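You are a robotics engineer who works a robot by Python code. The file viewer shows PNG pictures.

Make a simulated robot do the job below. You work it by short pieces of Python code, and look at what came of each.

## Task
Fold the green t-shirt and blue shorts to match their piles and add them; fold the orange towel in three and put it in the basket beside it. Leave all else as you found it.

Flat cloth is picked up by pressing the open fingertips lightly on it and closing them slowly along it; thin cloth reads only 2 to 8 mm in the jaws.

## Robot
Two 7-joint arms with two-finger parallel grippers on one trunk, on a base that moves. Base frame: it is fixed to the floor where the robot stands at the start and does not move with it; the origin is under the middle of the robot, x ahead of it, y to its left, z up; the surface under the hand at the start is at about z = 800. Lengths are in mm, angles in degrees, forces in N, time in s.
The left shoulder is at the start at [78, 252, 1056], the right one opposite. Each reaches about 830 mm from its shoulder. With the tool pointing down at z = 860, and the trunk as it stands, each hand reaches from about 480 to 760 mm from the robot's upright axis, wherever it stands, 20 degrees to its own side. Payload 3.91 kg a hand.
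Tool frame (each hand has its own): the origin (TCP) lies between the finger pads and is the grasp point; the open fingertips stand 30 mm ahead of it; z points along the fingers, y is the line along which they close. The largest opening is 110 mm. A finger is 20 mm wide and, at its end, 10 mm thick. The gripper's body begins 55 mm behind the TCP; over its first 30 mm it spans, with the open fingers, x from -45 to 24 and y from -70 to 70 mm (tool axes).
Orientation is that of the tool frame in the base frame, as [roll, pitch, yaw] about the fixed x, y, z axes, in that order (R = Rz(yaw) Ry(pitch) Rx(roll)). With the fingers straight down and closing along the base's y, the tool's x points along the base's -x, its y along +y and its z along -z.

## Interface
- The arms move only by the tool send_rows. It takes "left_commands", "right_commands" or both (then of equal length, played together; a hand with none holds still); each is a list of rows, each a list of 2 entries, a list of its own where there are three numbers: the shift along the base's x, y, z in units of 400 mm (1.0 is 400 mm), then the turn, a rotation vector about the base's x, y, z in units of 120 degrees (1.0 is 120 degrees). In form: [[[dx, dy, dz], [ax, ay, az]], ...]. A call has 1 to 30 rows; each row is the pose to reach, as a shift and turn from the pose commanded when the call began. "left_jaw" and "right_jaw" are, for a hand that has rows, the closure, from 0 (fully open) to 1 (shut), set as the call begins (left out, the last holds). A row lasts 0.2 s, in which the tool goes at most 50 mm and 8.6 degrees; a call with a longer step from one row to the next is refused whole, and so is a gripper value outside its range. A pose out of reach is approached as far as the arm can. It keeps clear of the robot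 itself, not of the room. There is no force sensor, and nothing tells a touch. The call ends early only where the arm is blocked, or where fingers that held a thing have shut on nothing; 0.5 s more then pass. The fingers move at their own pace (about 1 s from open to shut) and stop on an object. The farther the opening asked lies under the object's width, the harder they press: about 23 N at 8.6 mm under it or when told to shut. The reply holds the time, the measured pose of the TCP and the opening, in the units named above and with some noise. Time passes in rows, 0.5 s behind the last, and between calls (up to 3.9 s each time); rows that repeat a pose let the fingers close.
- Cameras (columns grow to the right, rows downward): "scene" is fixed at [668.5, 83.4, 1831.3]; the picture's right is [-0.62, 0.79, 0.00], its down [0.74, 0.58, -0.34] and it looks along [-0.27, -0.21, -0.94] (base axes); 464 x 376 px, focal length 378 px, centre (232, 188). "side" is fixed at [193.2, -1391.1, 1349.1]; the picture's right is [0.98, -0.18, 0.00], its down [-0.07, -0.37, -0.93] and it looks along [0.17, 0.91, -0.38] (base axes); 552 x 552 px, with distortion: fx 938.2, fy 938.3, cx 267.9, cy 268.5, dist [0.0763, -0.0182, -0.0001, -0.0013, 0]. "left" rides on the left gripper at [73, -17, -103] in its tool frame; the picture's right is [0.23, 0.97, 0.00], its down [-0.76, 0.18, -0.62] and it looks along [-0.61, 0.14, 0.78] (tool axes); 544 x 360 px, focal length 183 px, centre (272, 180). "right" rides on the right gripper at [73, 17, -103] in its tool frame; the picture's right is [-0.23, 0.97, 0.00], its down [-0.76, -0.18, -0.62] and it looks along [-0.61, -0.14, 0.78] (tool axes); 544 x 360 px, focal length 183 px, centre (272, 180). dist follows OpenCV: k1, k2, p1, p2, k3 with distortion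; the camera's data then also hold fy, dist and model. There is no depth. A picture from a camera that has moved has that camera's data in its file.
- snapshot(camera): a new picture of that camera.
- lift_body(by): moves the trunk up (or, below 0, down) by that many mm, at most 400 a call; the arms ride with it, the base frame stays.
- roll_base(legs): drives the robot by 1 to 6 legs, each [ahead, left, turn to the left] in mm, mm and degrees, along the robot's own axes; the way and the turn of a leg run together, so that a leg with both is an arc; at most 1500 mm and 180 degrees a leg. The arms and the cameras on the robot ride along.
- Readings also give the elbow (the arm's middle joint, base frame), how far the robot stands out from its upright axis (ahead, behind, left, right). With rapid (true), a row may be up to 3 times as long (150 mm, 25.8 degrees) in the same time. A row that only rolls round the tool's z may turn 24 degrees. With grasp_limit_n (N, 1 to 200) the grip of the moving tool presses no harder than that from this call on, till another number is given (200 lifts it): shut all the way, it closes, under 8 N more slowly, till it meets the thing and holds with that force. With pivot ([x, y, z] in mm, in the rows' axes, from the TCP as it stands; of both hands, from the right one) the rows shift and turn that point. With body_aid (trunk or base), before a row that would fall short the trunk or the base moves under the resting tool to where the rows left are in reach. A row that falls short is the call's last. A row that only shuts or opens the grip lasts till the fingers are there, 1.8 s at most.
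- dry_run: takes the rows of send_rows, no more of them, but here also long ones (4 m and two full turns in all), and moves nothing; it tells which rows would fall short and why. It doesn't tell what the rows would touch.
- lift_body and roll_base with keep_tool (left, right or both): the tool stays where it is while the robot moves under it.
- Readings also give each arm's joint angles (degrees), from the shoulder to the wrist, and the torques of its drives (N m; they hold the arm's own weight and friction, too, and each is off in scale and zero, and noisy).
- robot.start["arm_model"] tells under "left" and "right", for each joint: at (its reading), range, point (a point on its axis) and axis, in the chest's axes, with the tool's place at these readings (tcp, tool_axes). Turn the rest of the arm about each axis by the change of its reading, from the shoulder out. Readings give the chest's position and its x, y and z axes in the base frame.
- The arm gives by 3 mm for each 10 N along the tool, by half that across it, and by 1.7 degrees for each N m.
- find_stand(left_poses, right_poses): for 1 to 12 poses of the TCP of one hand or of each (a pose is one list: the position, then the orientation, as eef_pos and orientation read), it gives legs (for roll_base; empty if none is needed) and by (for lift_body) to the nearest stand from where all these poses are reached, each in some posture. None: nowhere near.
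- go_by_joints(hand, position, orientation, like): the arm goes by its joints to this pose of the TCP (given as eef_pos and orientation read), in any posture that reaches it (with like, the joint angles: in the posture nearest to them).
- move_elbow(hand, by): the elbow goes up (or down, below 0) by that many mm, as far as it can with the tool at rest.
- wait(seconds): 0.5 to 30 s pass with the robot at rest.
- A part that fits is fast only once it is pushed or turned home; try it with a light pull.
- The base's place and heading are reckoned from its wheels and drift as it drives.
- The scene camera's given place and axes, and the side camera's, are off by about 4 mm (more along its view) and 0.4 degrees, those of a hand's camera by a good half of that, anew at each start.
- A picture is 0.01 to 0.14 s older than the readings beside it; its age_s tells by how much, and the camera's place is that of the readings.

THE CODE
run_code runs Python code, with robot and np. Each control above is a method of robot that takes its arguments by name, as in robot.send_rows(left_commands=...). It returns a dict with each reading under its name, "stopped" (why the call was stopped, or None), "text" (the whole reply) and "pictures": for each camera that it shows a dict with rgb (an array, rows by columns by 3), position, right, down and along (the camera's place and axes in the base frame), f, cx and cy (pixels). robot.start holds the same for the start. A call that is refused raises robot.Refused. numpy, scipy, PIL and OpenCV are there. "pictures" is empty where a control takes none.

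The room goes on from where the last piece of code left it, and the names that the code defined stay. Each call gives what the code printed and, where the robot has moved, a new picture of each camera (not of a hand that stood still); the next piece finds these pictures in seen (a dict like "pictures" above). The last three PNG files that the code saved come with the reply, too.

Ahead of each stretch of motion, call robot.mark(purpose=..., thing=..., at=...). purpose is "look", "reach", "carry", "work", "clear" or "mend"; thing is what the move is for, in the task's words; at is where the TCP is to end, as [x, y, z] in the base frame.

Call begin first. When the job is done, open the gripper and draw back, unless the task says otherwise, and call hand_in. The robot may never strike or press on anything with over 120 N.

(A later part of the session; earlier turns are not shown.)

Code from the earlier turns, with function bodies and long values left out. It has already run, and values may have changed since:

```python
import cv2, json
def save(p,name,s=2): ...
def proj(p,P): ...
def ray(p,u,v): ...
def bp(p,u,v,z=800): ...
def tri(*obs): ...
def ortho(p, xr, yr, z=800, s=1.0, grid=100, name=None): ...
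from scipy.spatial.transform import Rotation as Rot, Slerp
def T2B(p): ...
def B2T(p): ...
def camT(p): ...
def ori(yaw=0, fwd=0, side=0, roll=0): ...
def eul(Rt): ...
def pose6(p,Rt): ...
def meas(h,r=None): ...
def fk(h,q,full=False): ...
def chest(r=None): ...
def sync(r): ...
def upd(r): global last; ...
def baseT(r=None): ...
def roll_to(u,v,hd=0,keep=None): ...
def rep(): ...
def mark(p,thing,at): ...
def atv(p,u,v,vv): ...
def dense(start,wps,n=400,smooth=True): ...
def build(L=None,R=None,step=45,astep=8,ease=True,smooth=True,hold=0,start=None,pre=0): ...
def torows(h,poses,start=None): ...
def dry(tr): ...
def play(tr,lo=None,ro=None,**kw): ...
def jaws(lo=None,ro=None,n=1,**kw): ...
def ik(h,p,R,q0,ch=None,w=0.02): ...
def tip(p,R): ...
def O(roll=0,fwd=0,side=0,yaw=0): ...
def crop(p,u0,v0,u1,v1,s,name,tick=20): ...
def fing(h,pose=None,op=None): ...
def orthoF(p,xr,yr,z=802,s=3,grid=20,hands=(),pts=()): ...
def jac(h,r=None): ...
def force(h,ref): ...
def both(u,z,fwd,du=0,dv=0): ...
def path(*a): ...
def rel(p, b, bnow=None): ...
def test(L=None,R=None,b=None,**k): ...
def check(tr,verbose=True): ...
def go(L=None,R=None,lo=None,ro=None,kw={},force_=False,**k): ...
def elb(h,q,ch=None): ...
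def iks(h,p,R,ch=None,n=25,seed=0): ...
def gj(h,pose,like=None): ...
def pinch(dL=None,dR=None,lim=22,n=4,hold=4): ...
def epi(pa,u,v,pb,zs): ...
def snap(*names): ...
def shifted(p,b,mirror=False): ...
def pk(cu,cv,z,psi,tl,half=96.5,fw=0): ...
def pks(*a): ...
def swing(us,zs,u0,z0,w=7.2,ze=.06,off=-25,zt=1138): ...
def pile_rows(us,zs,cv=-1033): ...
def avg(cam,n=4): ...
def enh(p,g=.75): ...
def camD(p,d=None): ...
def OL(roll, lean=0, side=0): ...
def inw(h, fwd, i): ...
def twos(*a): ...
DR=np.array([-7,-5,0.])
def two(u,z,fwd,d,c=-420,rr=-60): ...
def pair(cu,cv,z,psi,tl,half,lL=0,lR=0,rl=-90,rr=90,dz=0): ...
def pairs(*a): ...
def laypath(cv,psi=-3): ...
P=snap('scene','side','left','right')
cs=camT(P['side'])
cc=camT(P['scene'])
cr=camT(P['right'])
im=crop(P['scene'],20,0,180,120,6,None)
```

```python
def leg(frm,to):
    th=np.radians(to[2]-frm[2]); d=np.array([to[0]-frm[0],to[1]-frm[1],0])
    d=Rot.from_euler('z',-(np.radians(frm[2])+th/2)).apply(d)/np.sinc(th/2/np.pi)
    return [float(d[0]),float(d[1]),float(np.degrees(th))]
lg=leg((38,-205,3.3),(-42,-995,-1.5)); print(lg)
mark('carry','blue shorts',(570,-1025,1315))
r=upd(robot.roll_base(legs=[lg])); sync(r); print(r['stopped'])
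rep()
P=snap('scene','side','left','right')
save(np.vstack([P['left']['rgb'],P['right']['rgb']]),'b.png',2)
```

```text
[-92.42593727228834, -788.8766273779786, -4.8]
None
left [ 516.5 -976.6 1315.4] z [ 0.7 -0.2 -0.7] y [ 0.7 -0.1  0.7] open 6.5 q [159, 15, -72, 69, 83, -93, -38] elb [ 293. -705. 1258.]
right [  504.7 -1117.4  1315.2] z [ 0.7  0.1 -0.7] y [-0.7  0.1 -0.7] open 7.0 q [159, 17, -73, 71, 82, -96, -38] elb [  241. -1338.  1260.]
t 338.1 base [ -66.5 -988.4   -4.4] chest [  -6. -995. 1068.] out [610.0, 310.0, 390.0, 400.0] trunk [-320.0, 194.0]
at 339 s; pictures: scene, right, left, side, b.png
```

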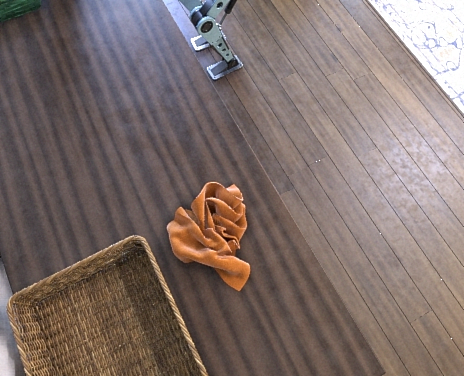

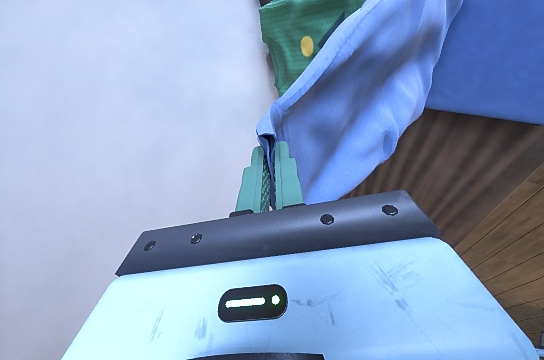

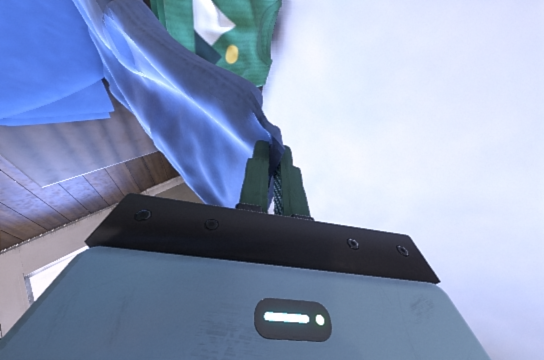

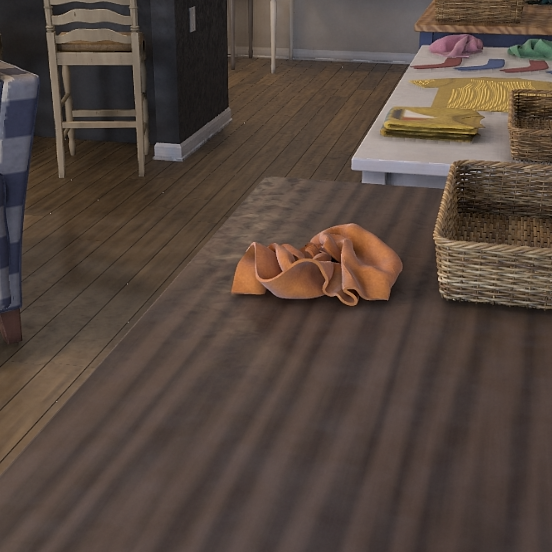

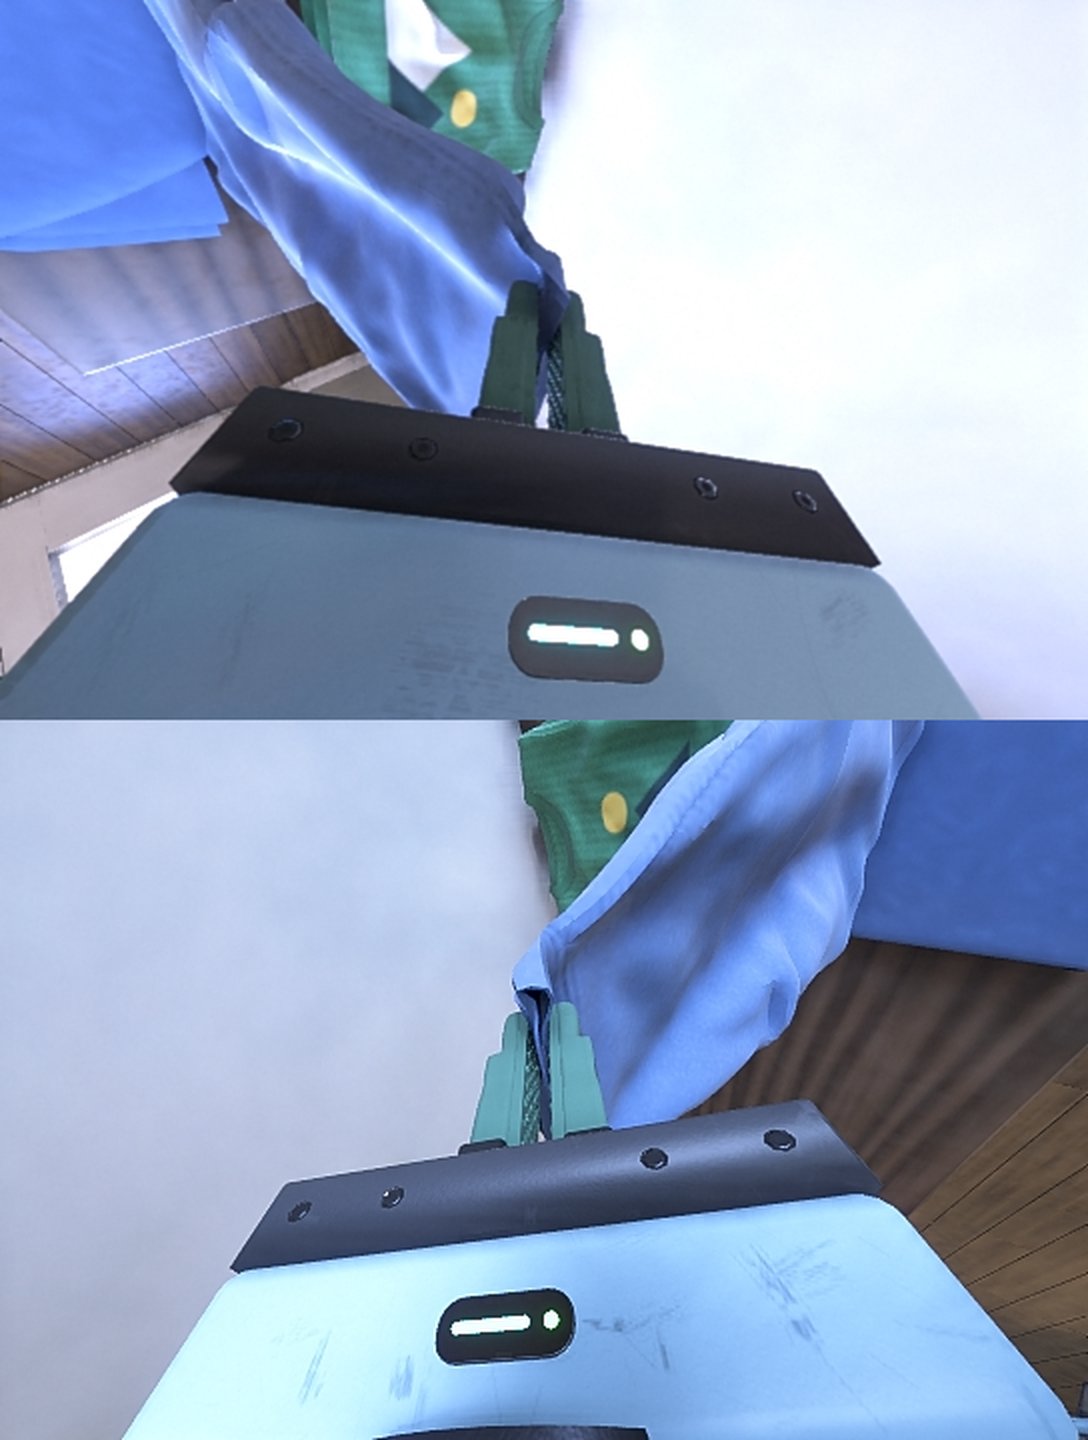

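```python
P=snap('left','right')
cl=camT(P['left']); cr=camT(P['right'])
a=orthoF(P['left'],(260,760),(-1380,-800),z=815,s=1.5,grid=50); b=orthoF(P['right'],(260,760),(-1380,-800),z=815,s=1.5,grid=50)
save(np.vstack([a,b]),'a.png',1)
print('pile left edge',bp(cr,426,108,812),bp(cr,543,125,812))
print('table edge R',bp(cr,436,238,800),bp(cr,543,168,800))
print('table corner L',bp(cl,43,186,800),'edge',bp(cl,0,155,800),'end',bp(cl,158,151,800))
print('hem corner',bp(cl,114,111,812),bp(cl,110,118,803),'side',bp(cl,0,120,815))
```

```text
pile left edge [ 510.8 -916.3  812. ] [ 323.5 -895.4  812. ]
table edge R [ 369.7 -394.7  800. ] [ 280.9 -791.1  800. ]
table corner L [  238.9 -1374.7   800. ] edge [  240.6 -1257.8   800. ] end [  525.2 -1395.    800. ]
hem corner [  468.4 -1212.    812. ] [  452.7 -1233.3   803. ] side [  293.7 -1177.4   815. ]
at 340 s; pictures: a.png
```

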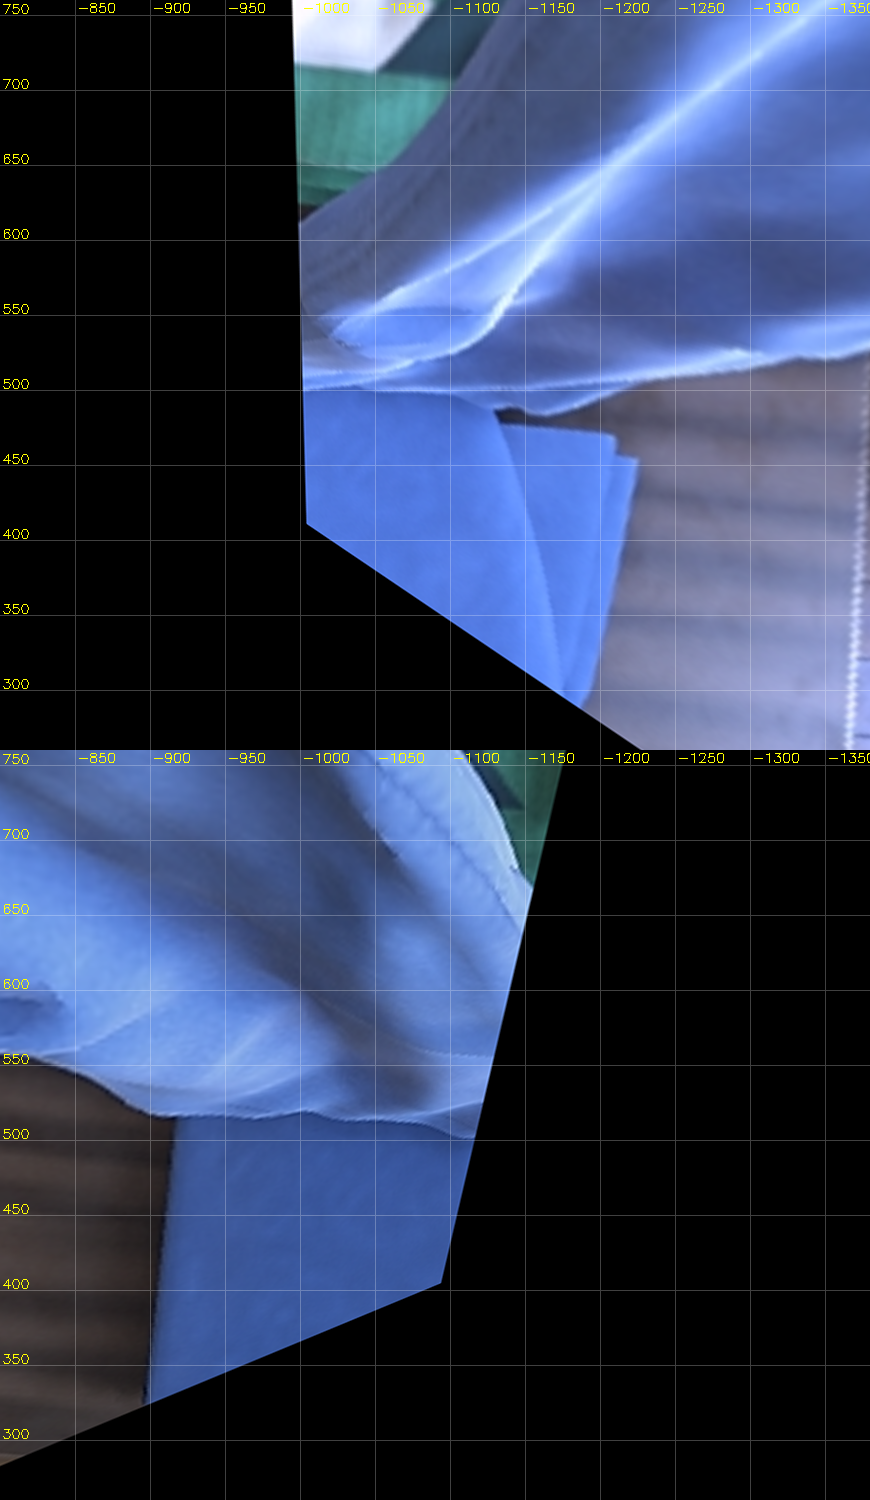

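```python
A=np.array([318,-895.]); ang=-6.2
def PF(s,t):
    a=np.radians(ang); return A+s*np.array([np.cos(a),np.sin(a)])+t*np.array([-np.sin(a),np.cos(a)])
def PP(s,t,z,dpsi,tl,half=66.5,lL=11,lR=7):
    u,v=PF(s,t); return (u,v,z,ang+dpsi,tl,half,lL,lR)
w1=[PP(212,-119,1245,-4,37),PP(185,-118,1222,-4,32),PP(110,-116,1148,-2,14),PP(35,-114,1070,0,-8)]
w2=[PP(36,-113,1030,0,-14),PP(95,-112,978,0,-18),PP(165,-111,915,0,-22),PP(208,-110,872,0,-24),PP(225,-110,850,0,-25)]
L,R=pairs(*w1); test(L,R)
L,R=pairs(*(w1+w2)); test(L,R)
```

```text
None every row is in reach
None every row is in reach
at 340 s; pictures: scene, side
```

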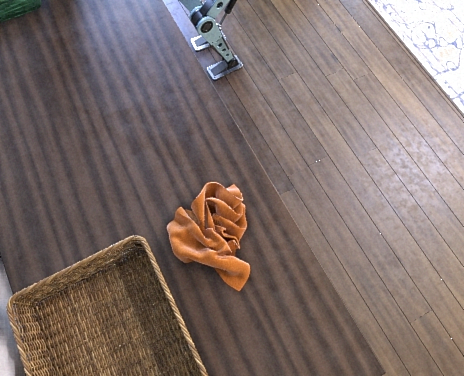

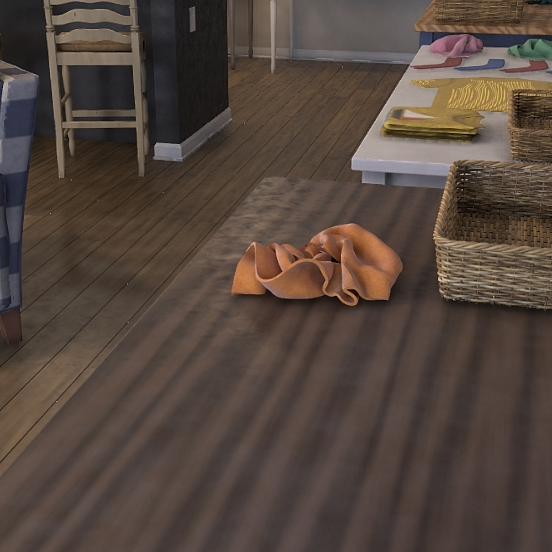

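```python
L,R=pairs(*w1)
mark('work','blue shorts',(*PF(35,-114),1100))
r=go(L,R,step=24,astep=5)
P=snap('left','right')
save(np.vstack([P['left']['rgb'],P['right']['rgb']]),'b.png',2)
def pileo(P,z=825,s=1.5):
    ims=[]
    for h in ('left','right'):
        im=orthoF(P[h],(220,680),(-1300,-820),z=z,s=s,grid=50,hands=['left','right'])
        pts=[PF(0,0),PF(265,0),PF(265,-193),PF(183,-225),PF(183,-299),PF(0,-278)]
        cv2.polylines(im,[np.array([[(-820-a[1])*s,(680-a[0])*s] for a in pts]).astype(np.int32)],True,(255,255,0),1)
        ims.append(im)
    return np.hstack(ims)
save(pileo(P),'a.png',1)
```

```text
left at [ 350.9 -940.1 1099. ] err [-1.4  0.7 -0.2] ang 0.4 open 6.5
right at [  336.4 -1081.3  1099.9] err [-0.6  1.1  0.4] ang 0.2 open 6.8
at 344 s; pictures: scene, right, left, side, b.png, a.png
```

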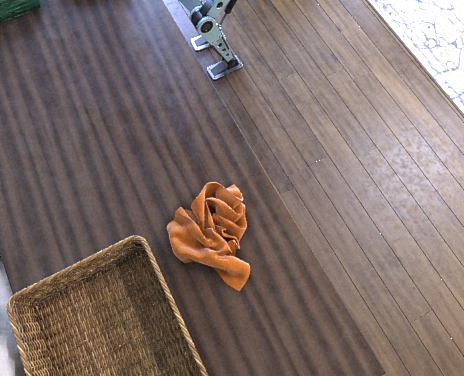

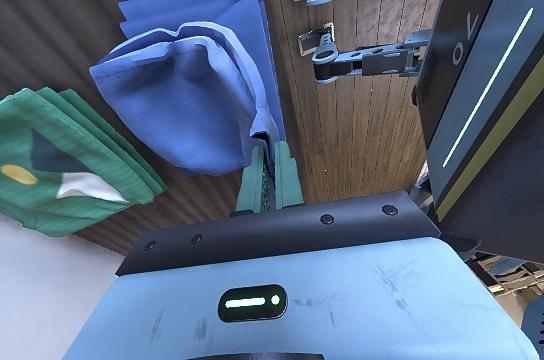

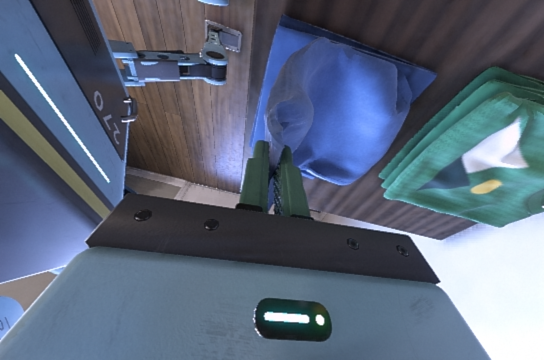

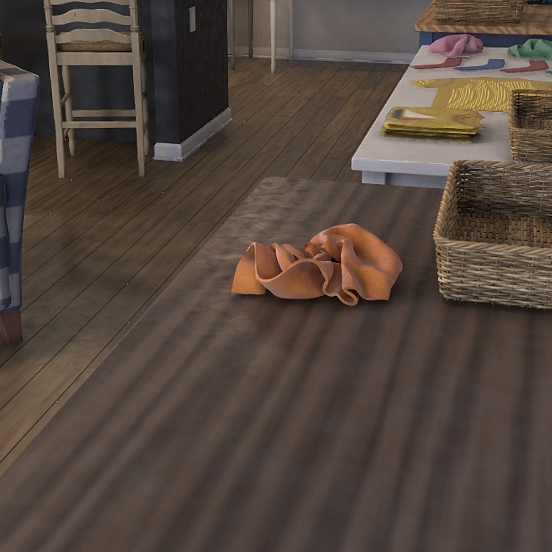

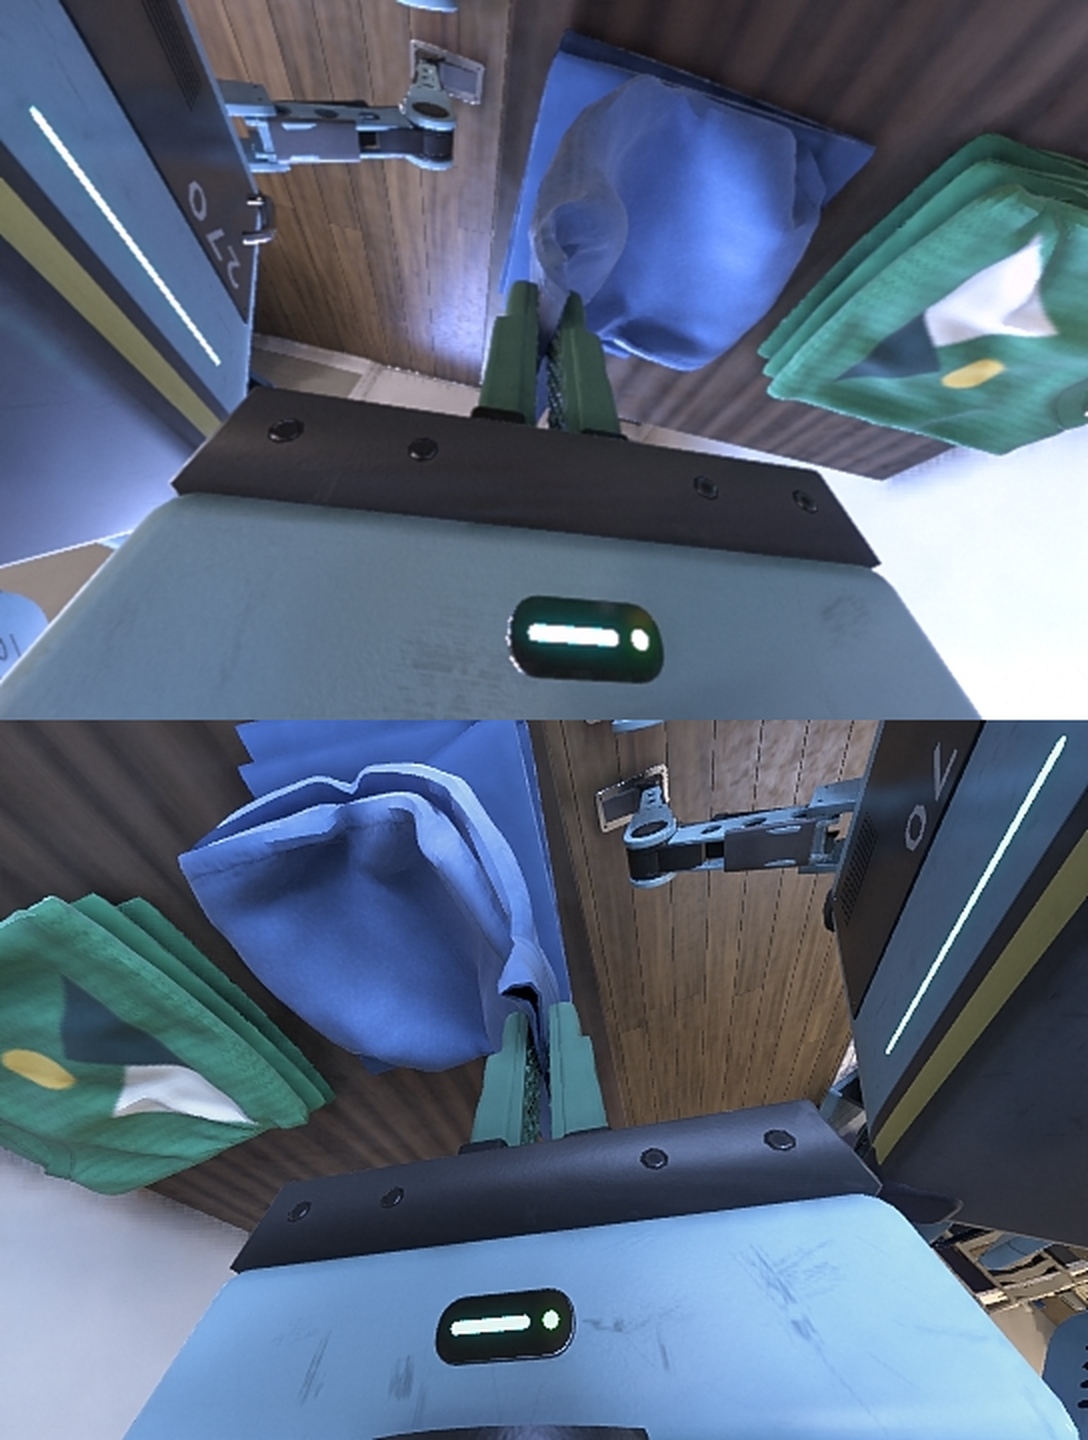

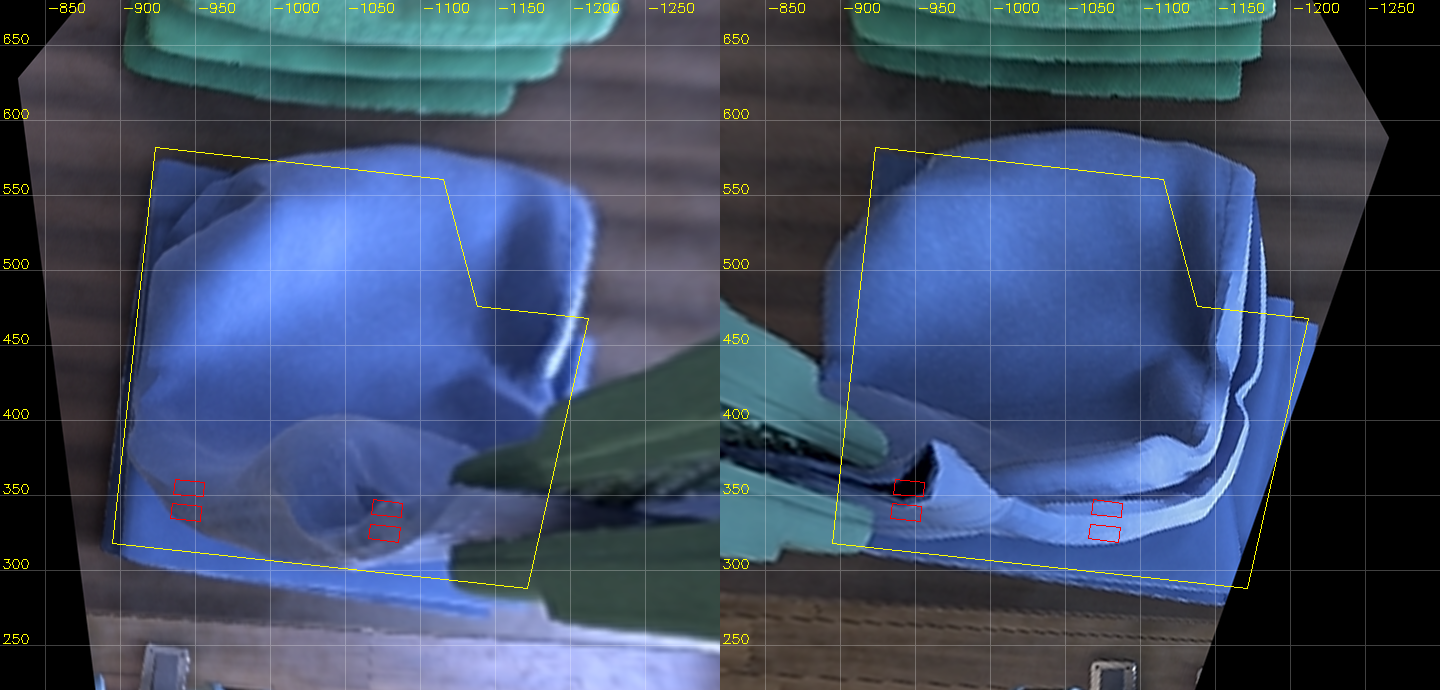

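```python
cl=camT(P['left']); cr=camT(P['right'])
def ST(p):
    a=np.radians(ang); d=np.asarray(p[:2])-A; return np.array([d@[np.cos(a),np.sin(a)],d@[-np.sin(a),np.cos(a)],p[2]]).round()
X,e=tri((cl,351,183),(cr,89,68)); print(X,e,ST(X))
X,e=tri((cl,437,74),(cr,186,177)); print('pile far left',X,e,ST(X))
crop(enh(P['left'],0.9),240,0,460,210,5,'a.png'); crop(P['right'],70,0,300,200,5,'b.png')
save(np.vstack([pileo(P,z=845),pileo(P,z=865)]),'c.png',1)
```

```text
[  542.4 -1175.8   851.6] [2.9374252049363943, 2.93742520493638] [ 253. -255.  852.]
pile far left [ 575.2 -925.2  823.1] [2.74418970428315, 2.7441897042831735] [259.  -2. 823.]
at 344 s; pictures: a.png, b.png, c.png
```

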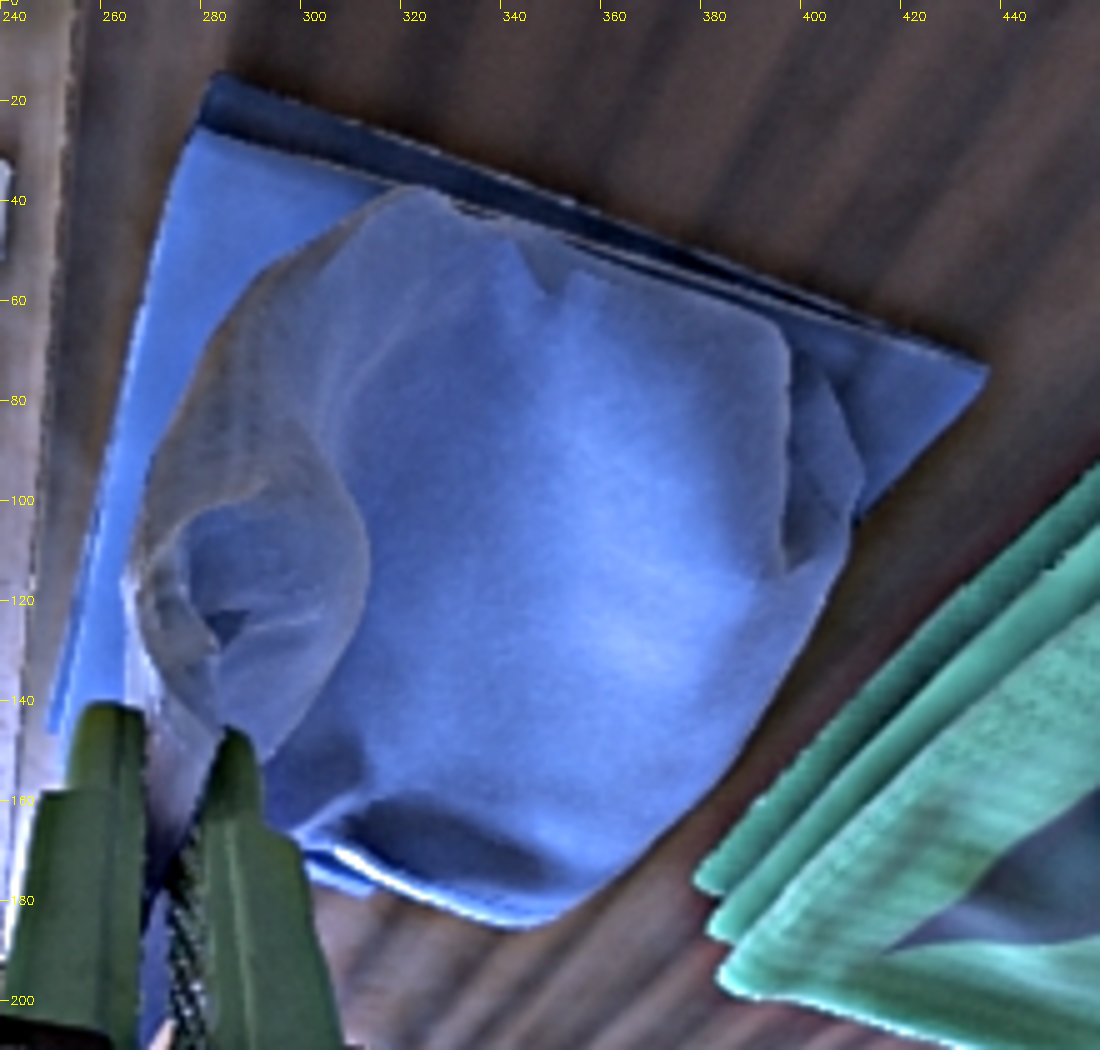

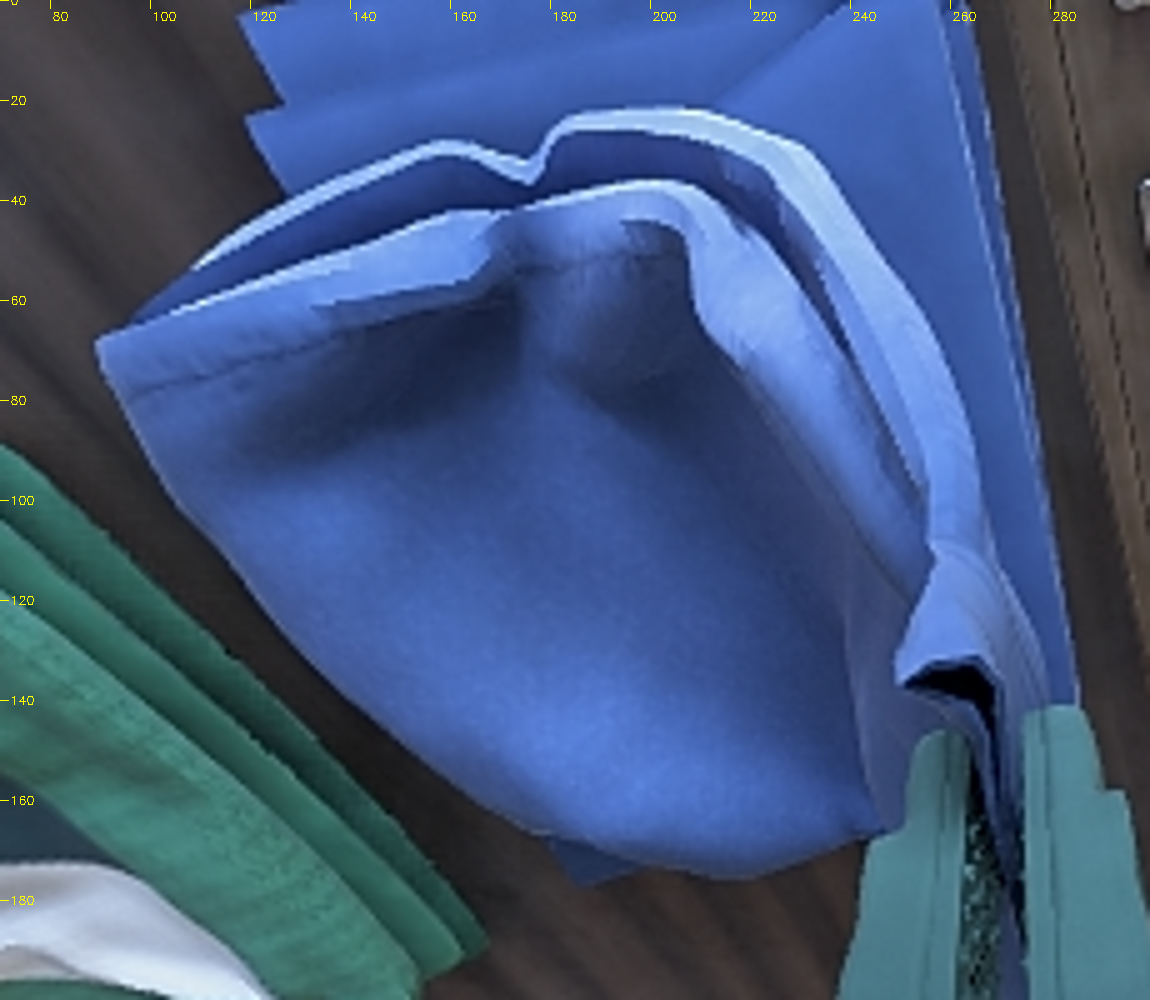

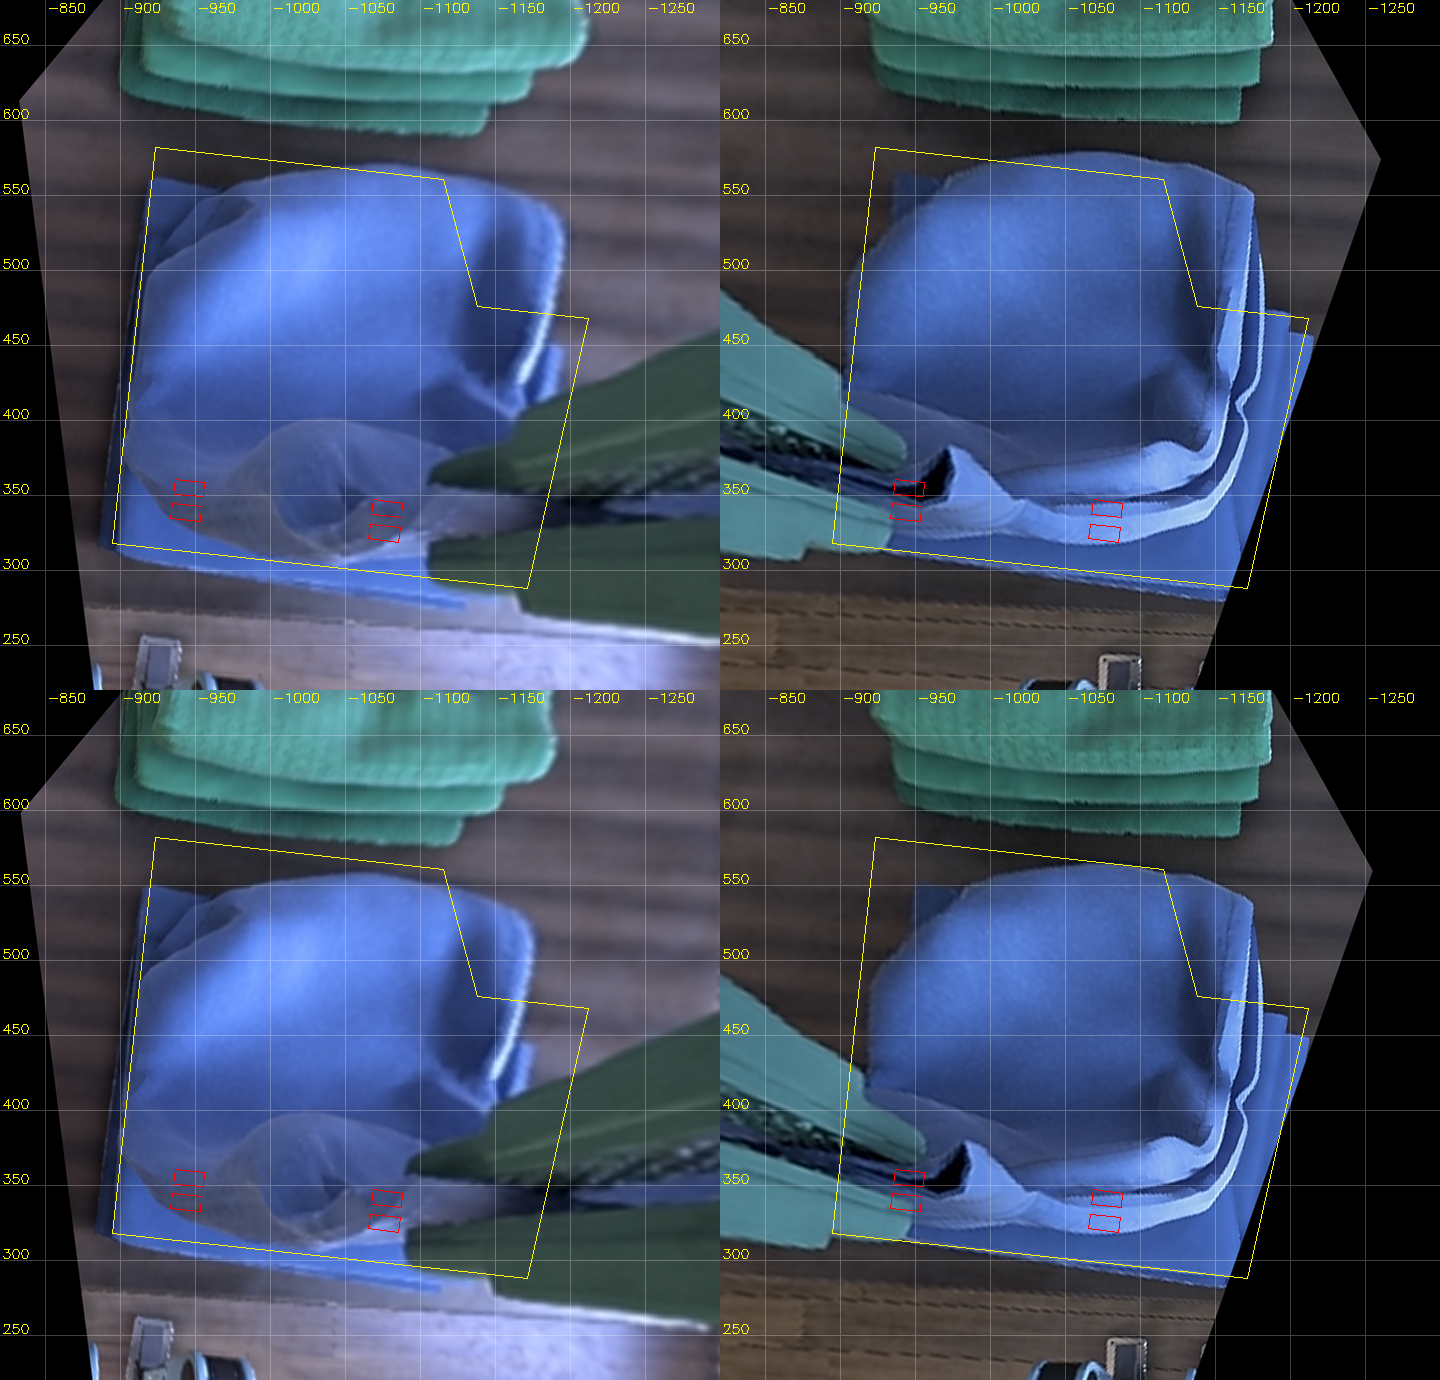

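```python
for s,z,tl in [(0,1090,-20),(0,1120,-25),(20,1130,-15),(35,1150,-8),(50,1165,0),(60,1175,5),(-20,1080,-30),(10,1110,-15)]:
    L,R=pairs(PP(s,-114,z,0,tl)); print((s,z,tl),end=' '); tr=build(L,R); r=robot.dry_run(**{h+'_commands':torows(h,v) for h,v in tr.items()}); print(r['text'][:130].replace('\n',' '))
rep()
```

```text
(0, 1090, -20) every row is in reach
(0, 1120, -25) every row is in reach
(20, 1130, -15) every row is in reach
(35, 1150, -8) every row is in reach
(50, 1165, 0) every row is in reach
(60, 1175, 5) left hand would fall short: row 3 (row 3: the arm would meet the robot's body; short by 4.0 mm and 1.0 degrees; the last pose is i
(-20, 1080, -30) every row is in reach
(10, 1110, -15) every row is in reach
left [ 350.9 -940.1 1099. ] z [-0.1 -0.2 -1. ] y [ 1.  -0.1 -0.1] open 6.5 q [141, 29, -73, 102, 123, -102, -9] elb [ 323. -629. 1165.]
right [  336.4 -1081.3  1099.9] z [-0.1  0.1 -1. ] y [-1.   0.1  0.1] open 6.8 q [142, 24, -73, 100, 122, -104, -2] elb [  277. -1379.  1170.]
t 342.9 base [ -66.4 -988.3   -4.4] chest [  -7. -995. 1069.] out [490.0, 310.0, 460.0, 430.0] trunk [-320.0, 194.0]
at 344 s; pictures: scene, side
```

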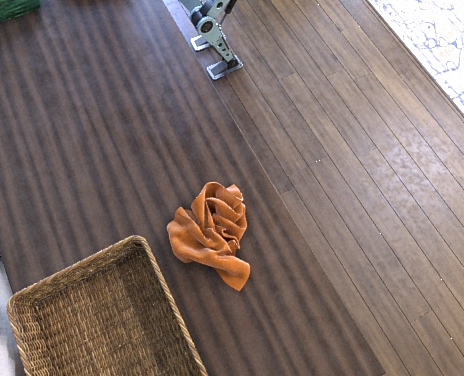

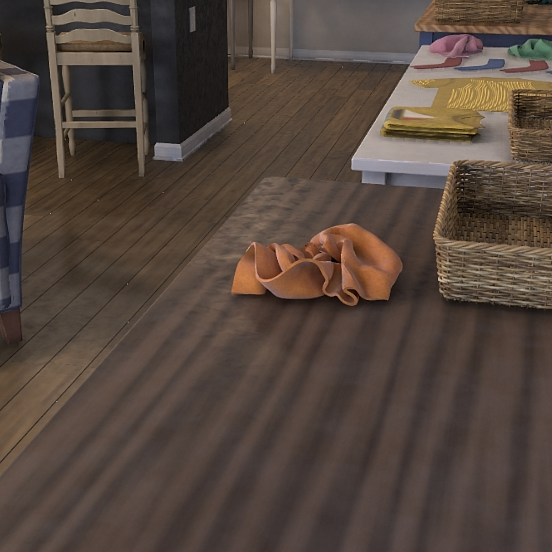

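```python
L,R=pairs(PP(0,-114,1125,0,-24))
mark('work','blue shorts',(*PF(0,-114),1150))
r=go(L,R,step=18,astep=4)
P=snap('left','right')
save(np.vstack([P['left']['rgb'],P['right']['rgb']]),'b.png',2)
save(np.vstack([pileo(P,z=825),pileo(P,z=855)]),'c.png',1)
```

```text
left at [ 324.5 -937.4 1151.7] err [-0.9  0.5 -0.2] ang 0.3 open 6.5
right at [  310.  -1078.7  1152.9] err [-0.1  0.6  0.7] ang 0.2 open 6.6
at 346 s; pictures: scene, right, left, side, b.png, c.png
```

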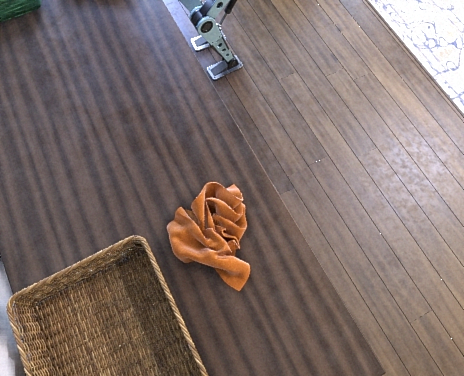

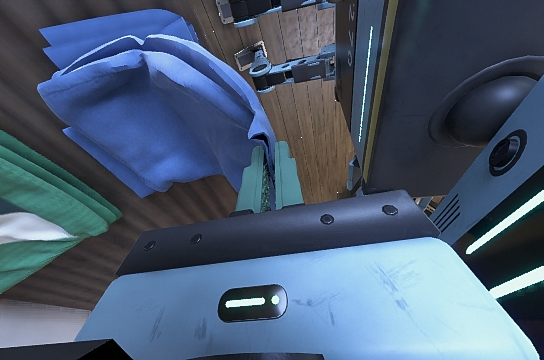

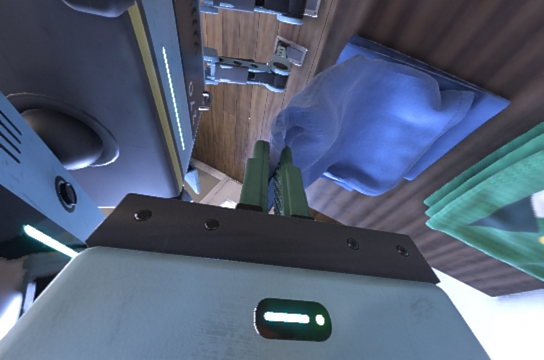

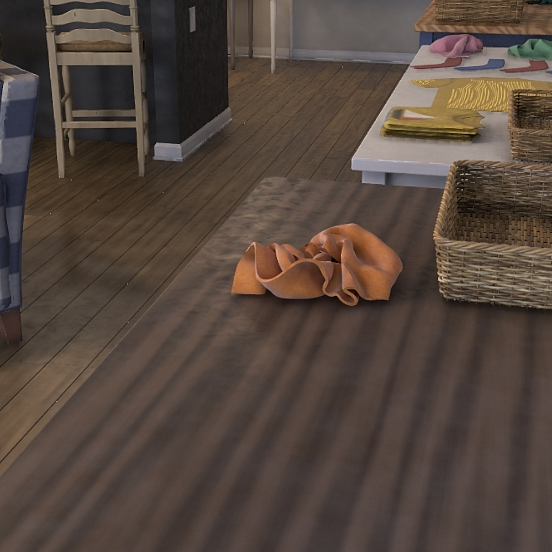

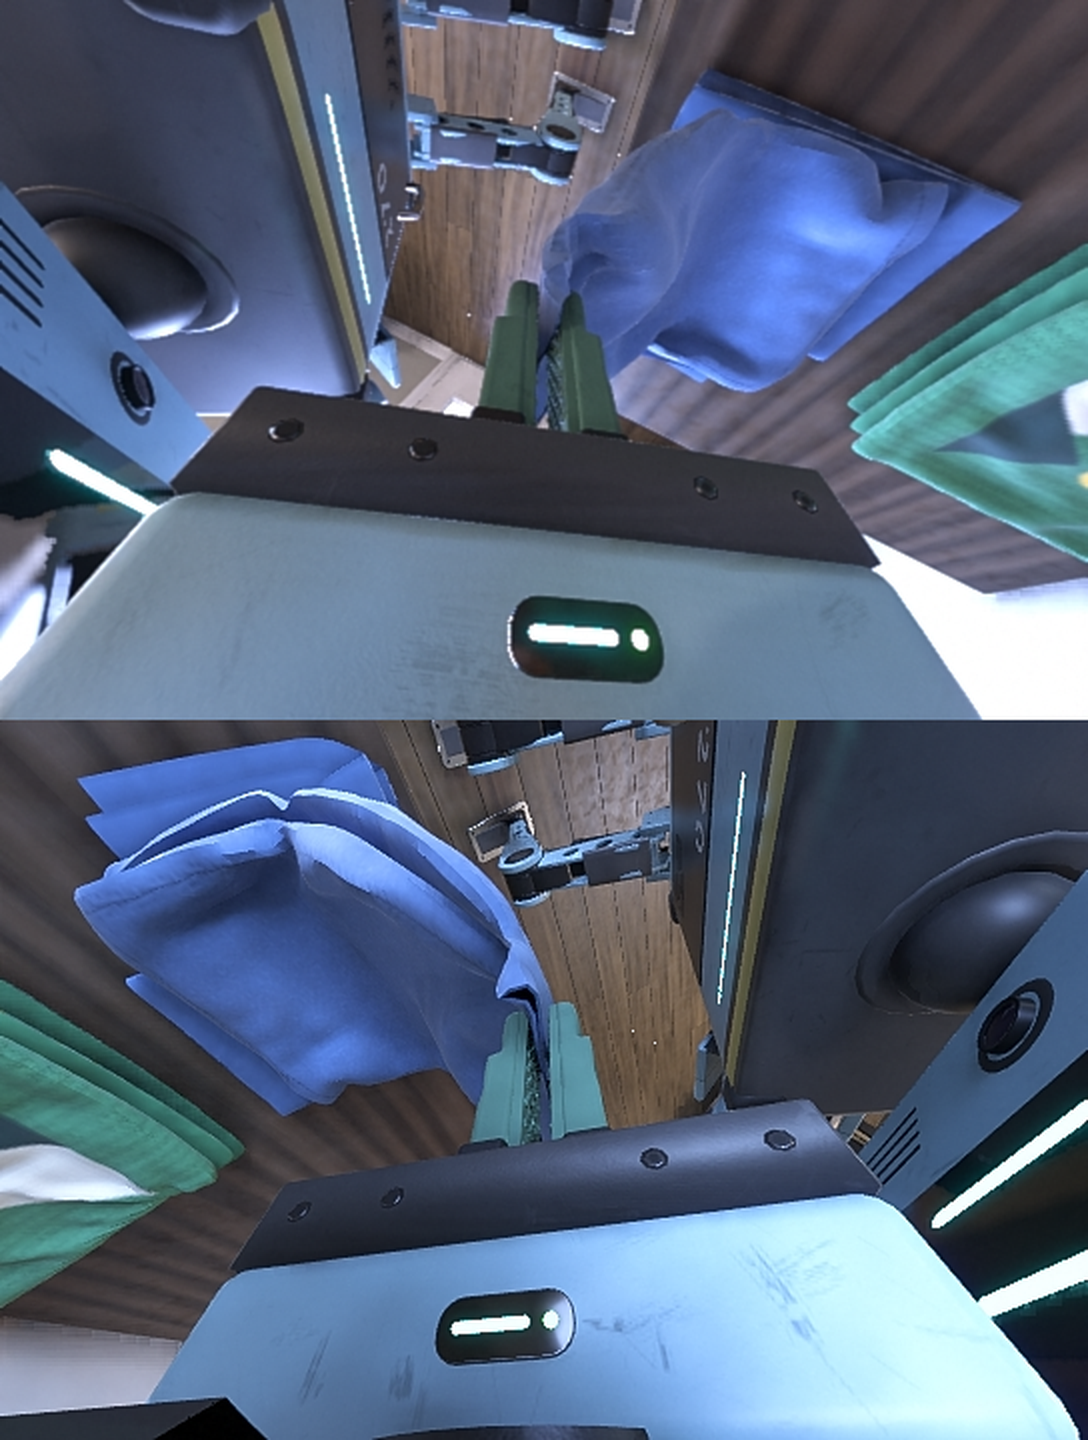

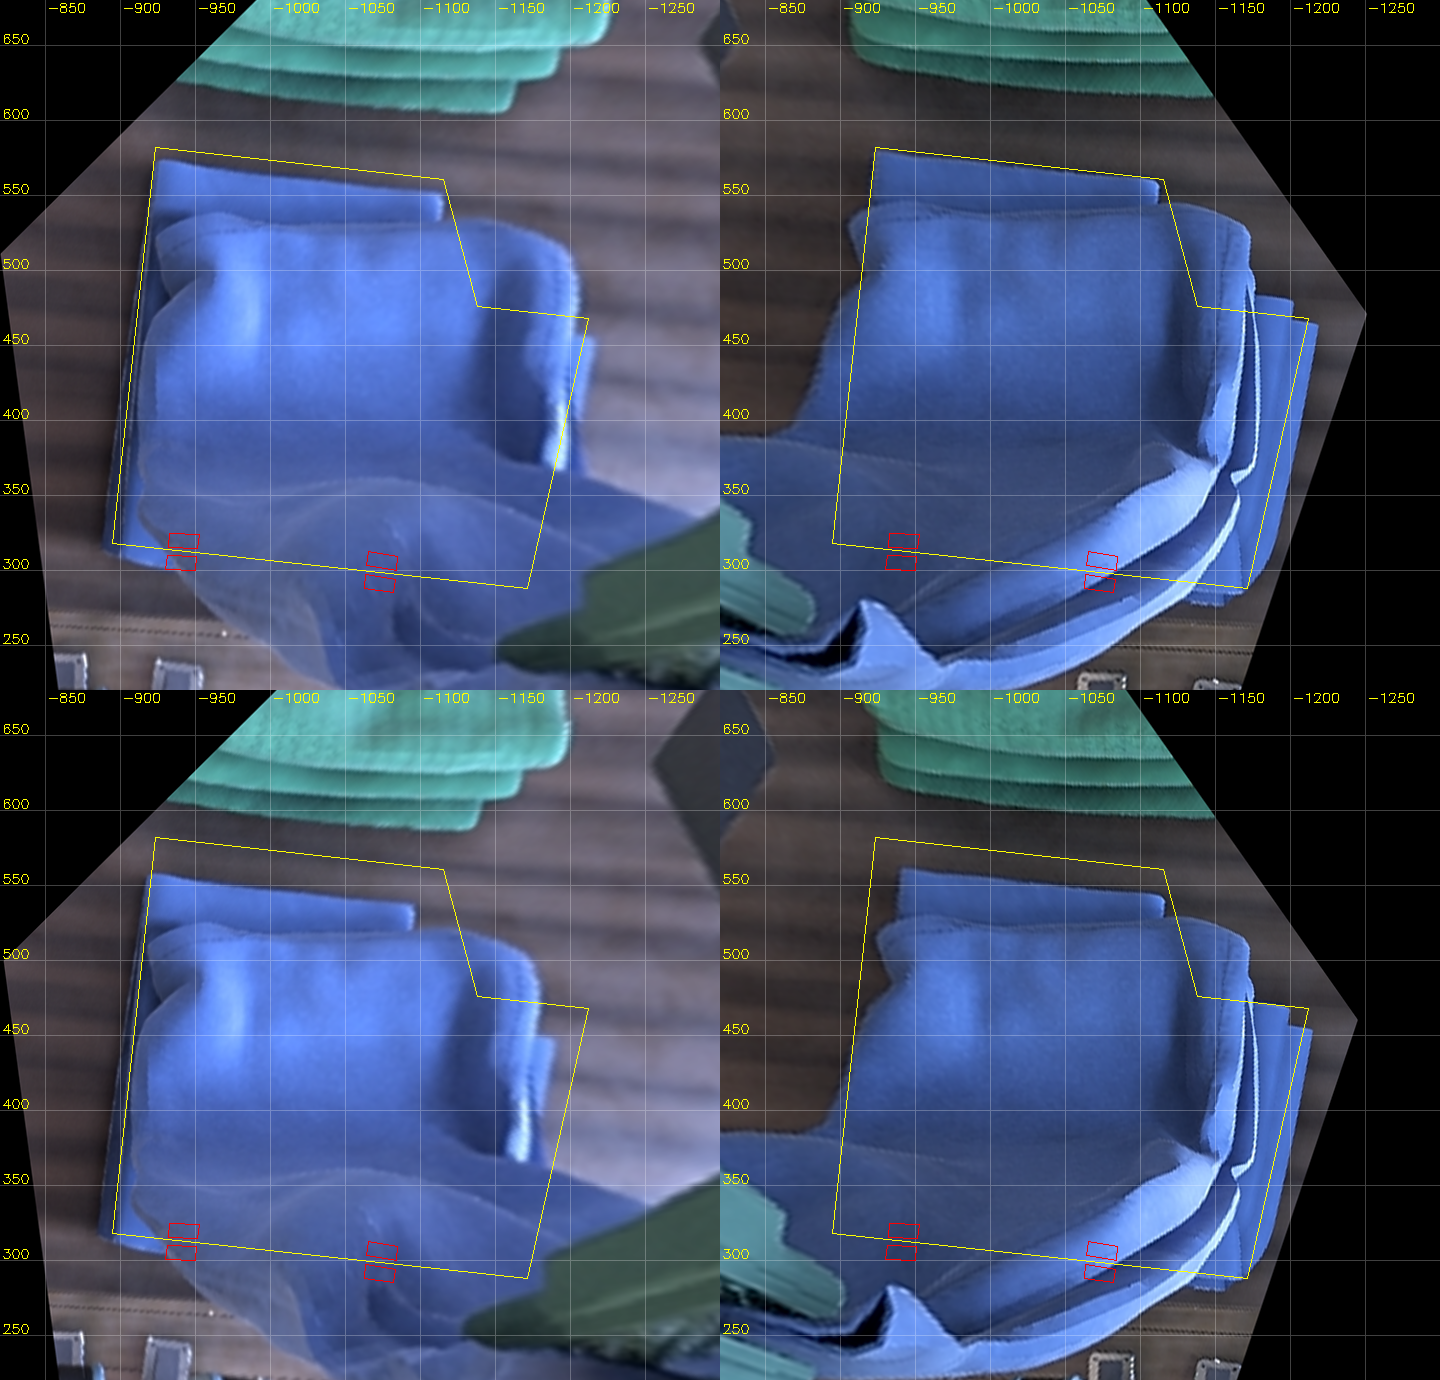

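```python
wa=[PP(-8,-114,1152,0,-28)]
L,R=pairs(*wa); test(L,R)
w2=[PP(0,-114,1110,0,-26),PP(22,-113,1040,0,-22),PP(85,-112,980,0,-20),PP(160,-111,918,0,-22),PP(205,-110,876,0,-24),PP(222,-110,855,0,-25)]
L,R=pairs(*(wa+w2)); test(L,R)
```

```text
None every row is in reach
None every row is in reach
at 346 s; pictures: scene, side
```

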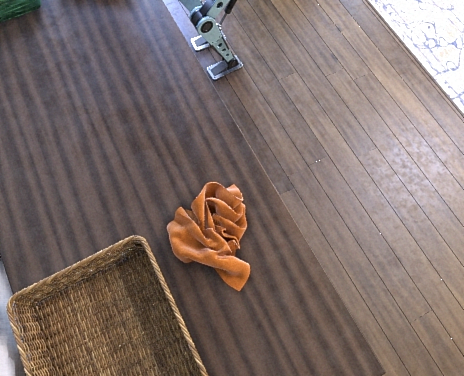

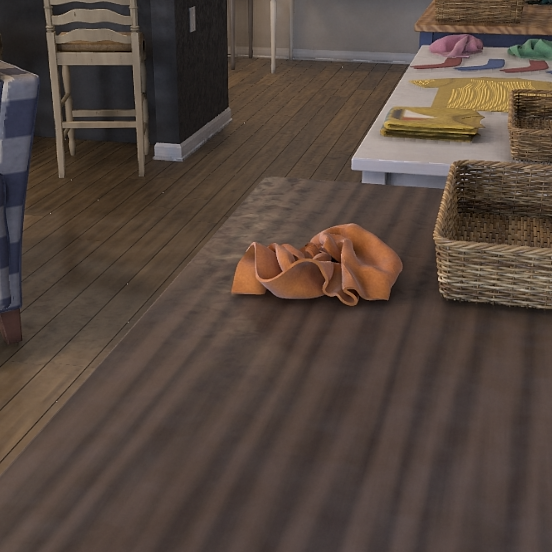

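```python
mark('work','blue shorts',(*PF(205,-110),903))
L,R=pairs(*wa); tra=build(L,R,step=14,astep=4)
L,R=pairs(*w2[:-1]); trb=build(L,R,step=26,astep=5,start={h:tra[h][-1] for h in tra})
tr={h:tra[h]+trb[h] for h in tra}
assert check(tr)
r=play(tr)
P=snap('left','right')
save(np.vstack([P['left']['rgb'],P['right']['rgb']]),'b.png',2)
save(np.vstack([pileo(P,z=825),pileo(P,z=855)]),'c.png',1)
```

```text
left at [ 528.6 -955.1  902.9] err [-1.1  0.9 -0. ] ang 0.3 open 6.5
right at [  513.4 -1097.1   903.9] err [-1.   0.4  0.7] ang 0.2 open 6.6
at 350 s; pictures: scene, right, left, side, b.png, c.png
```

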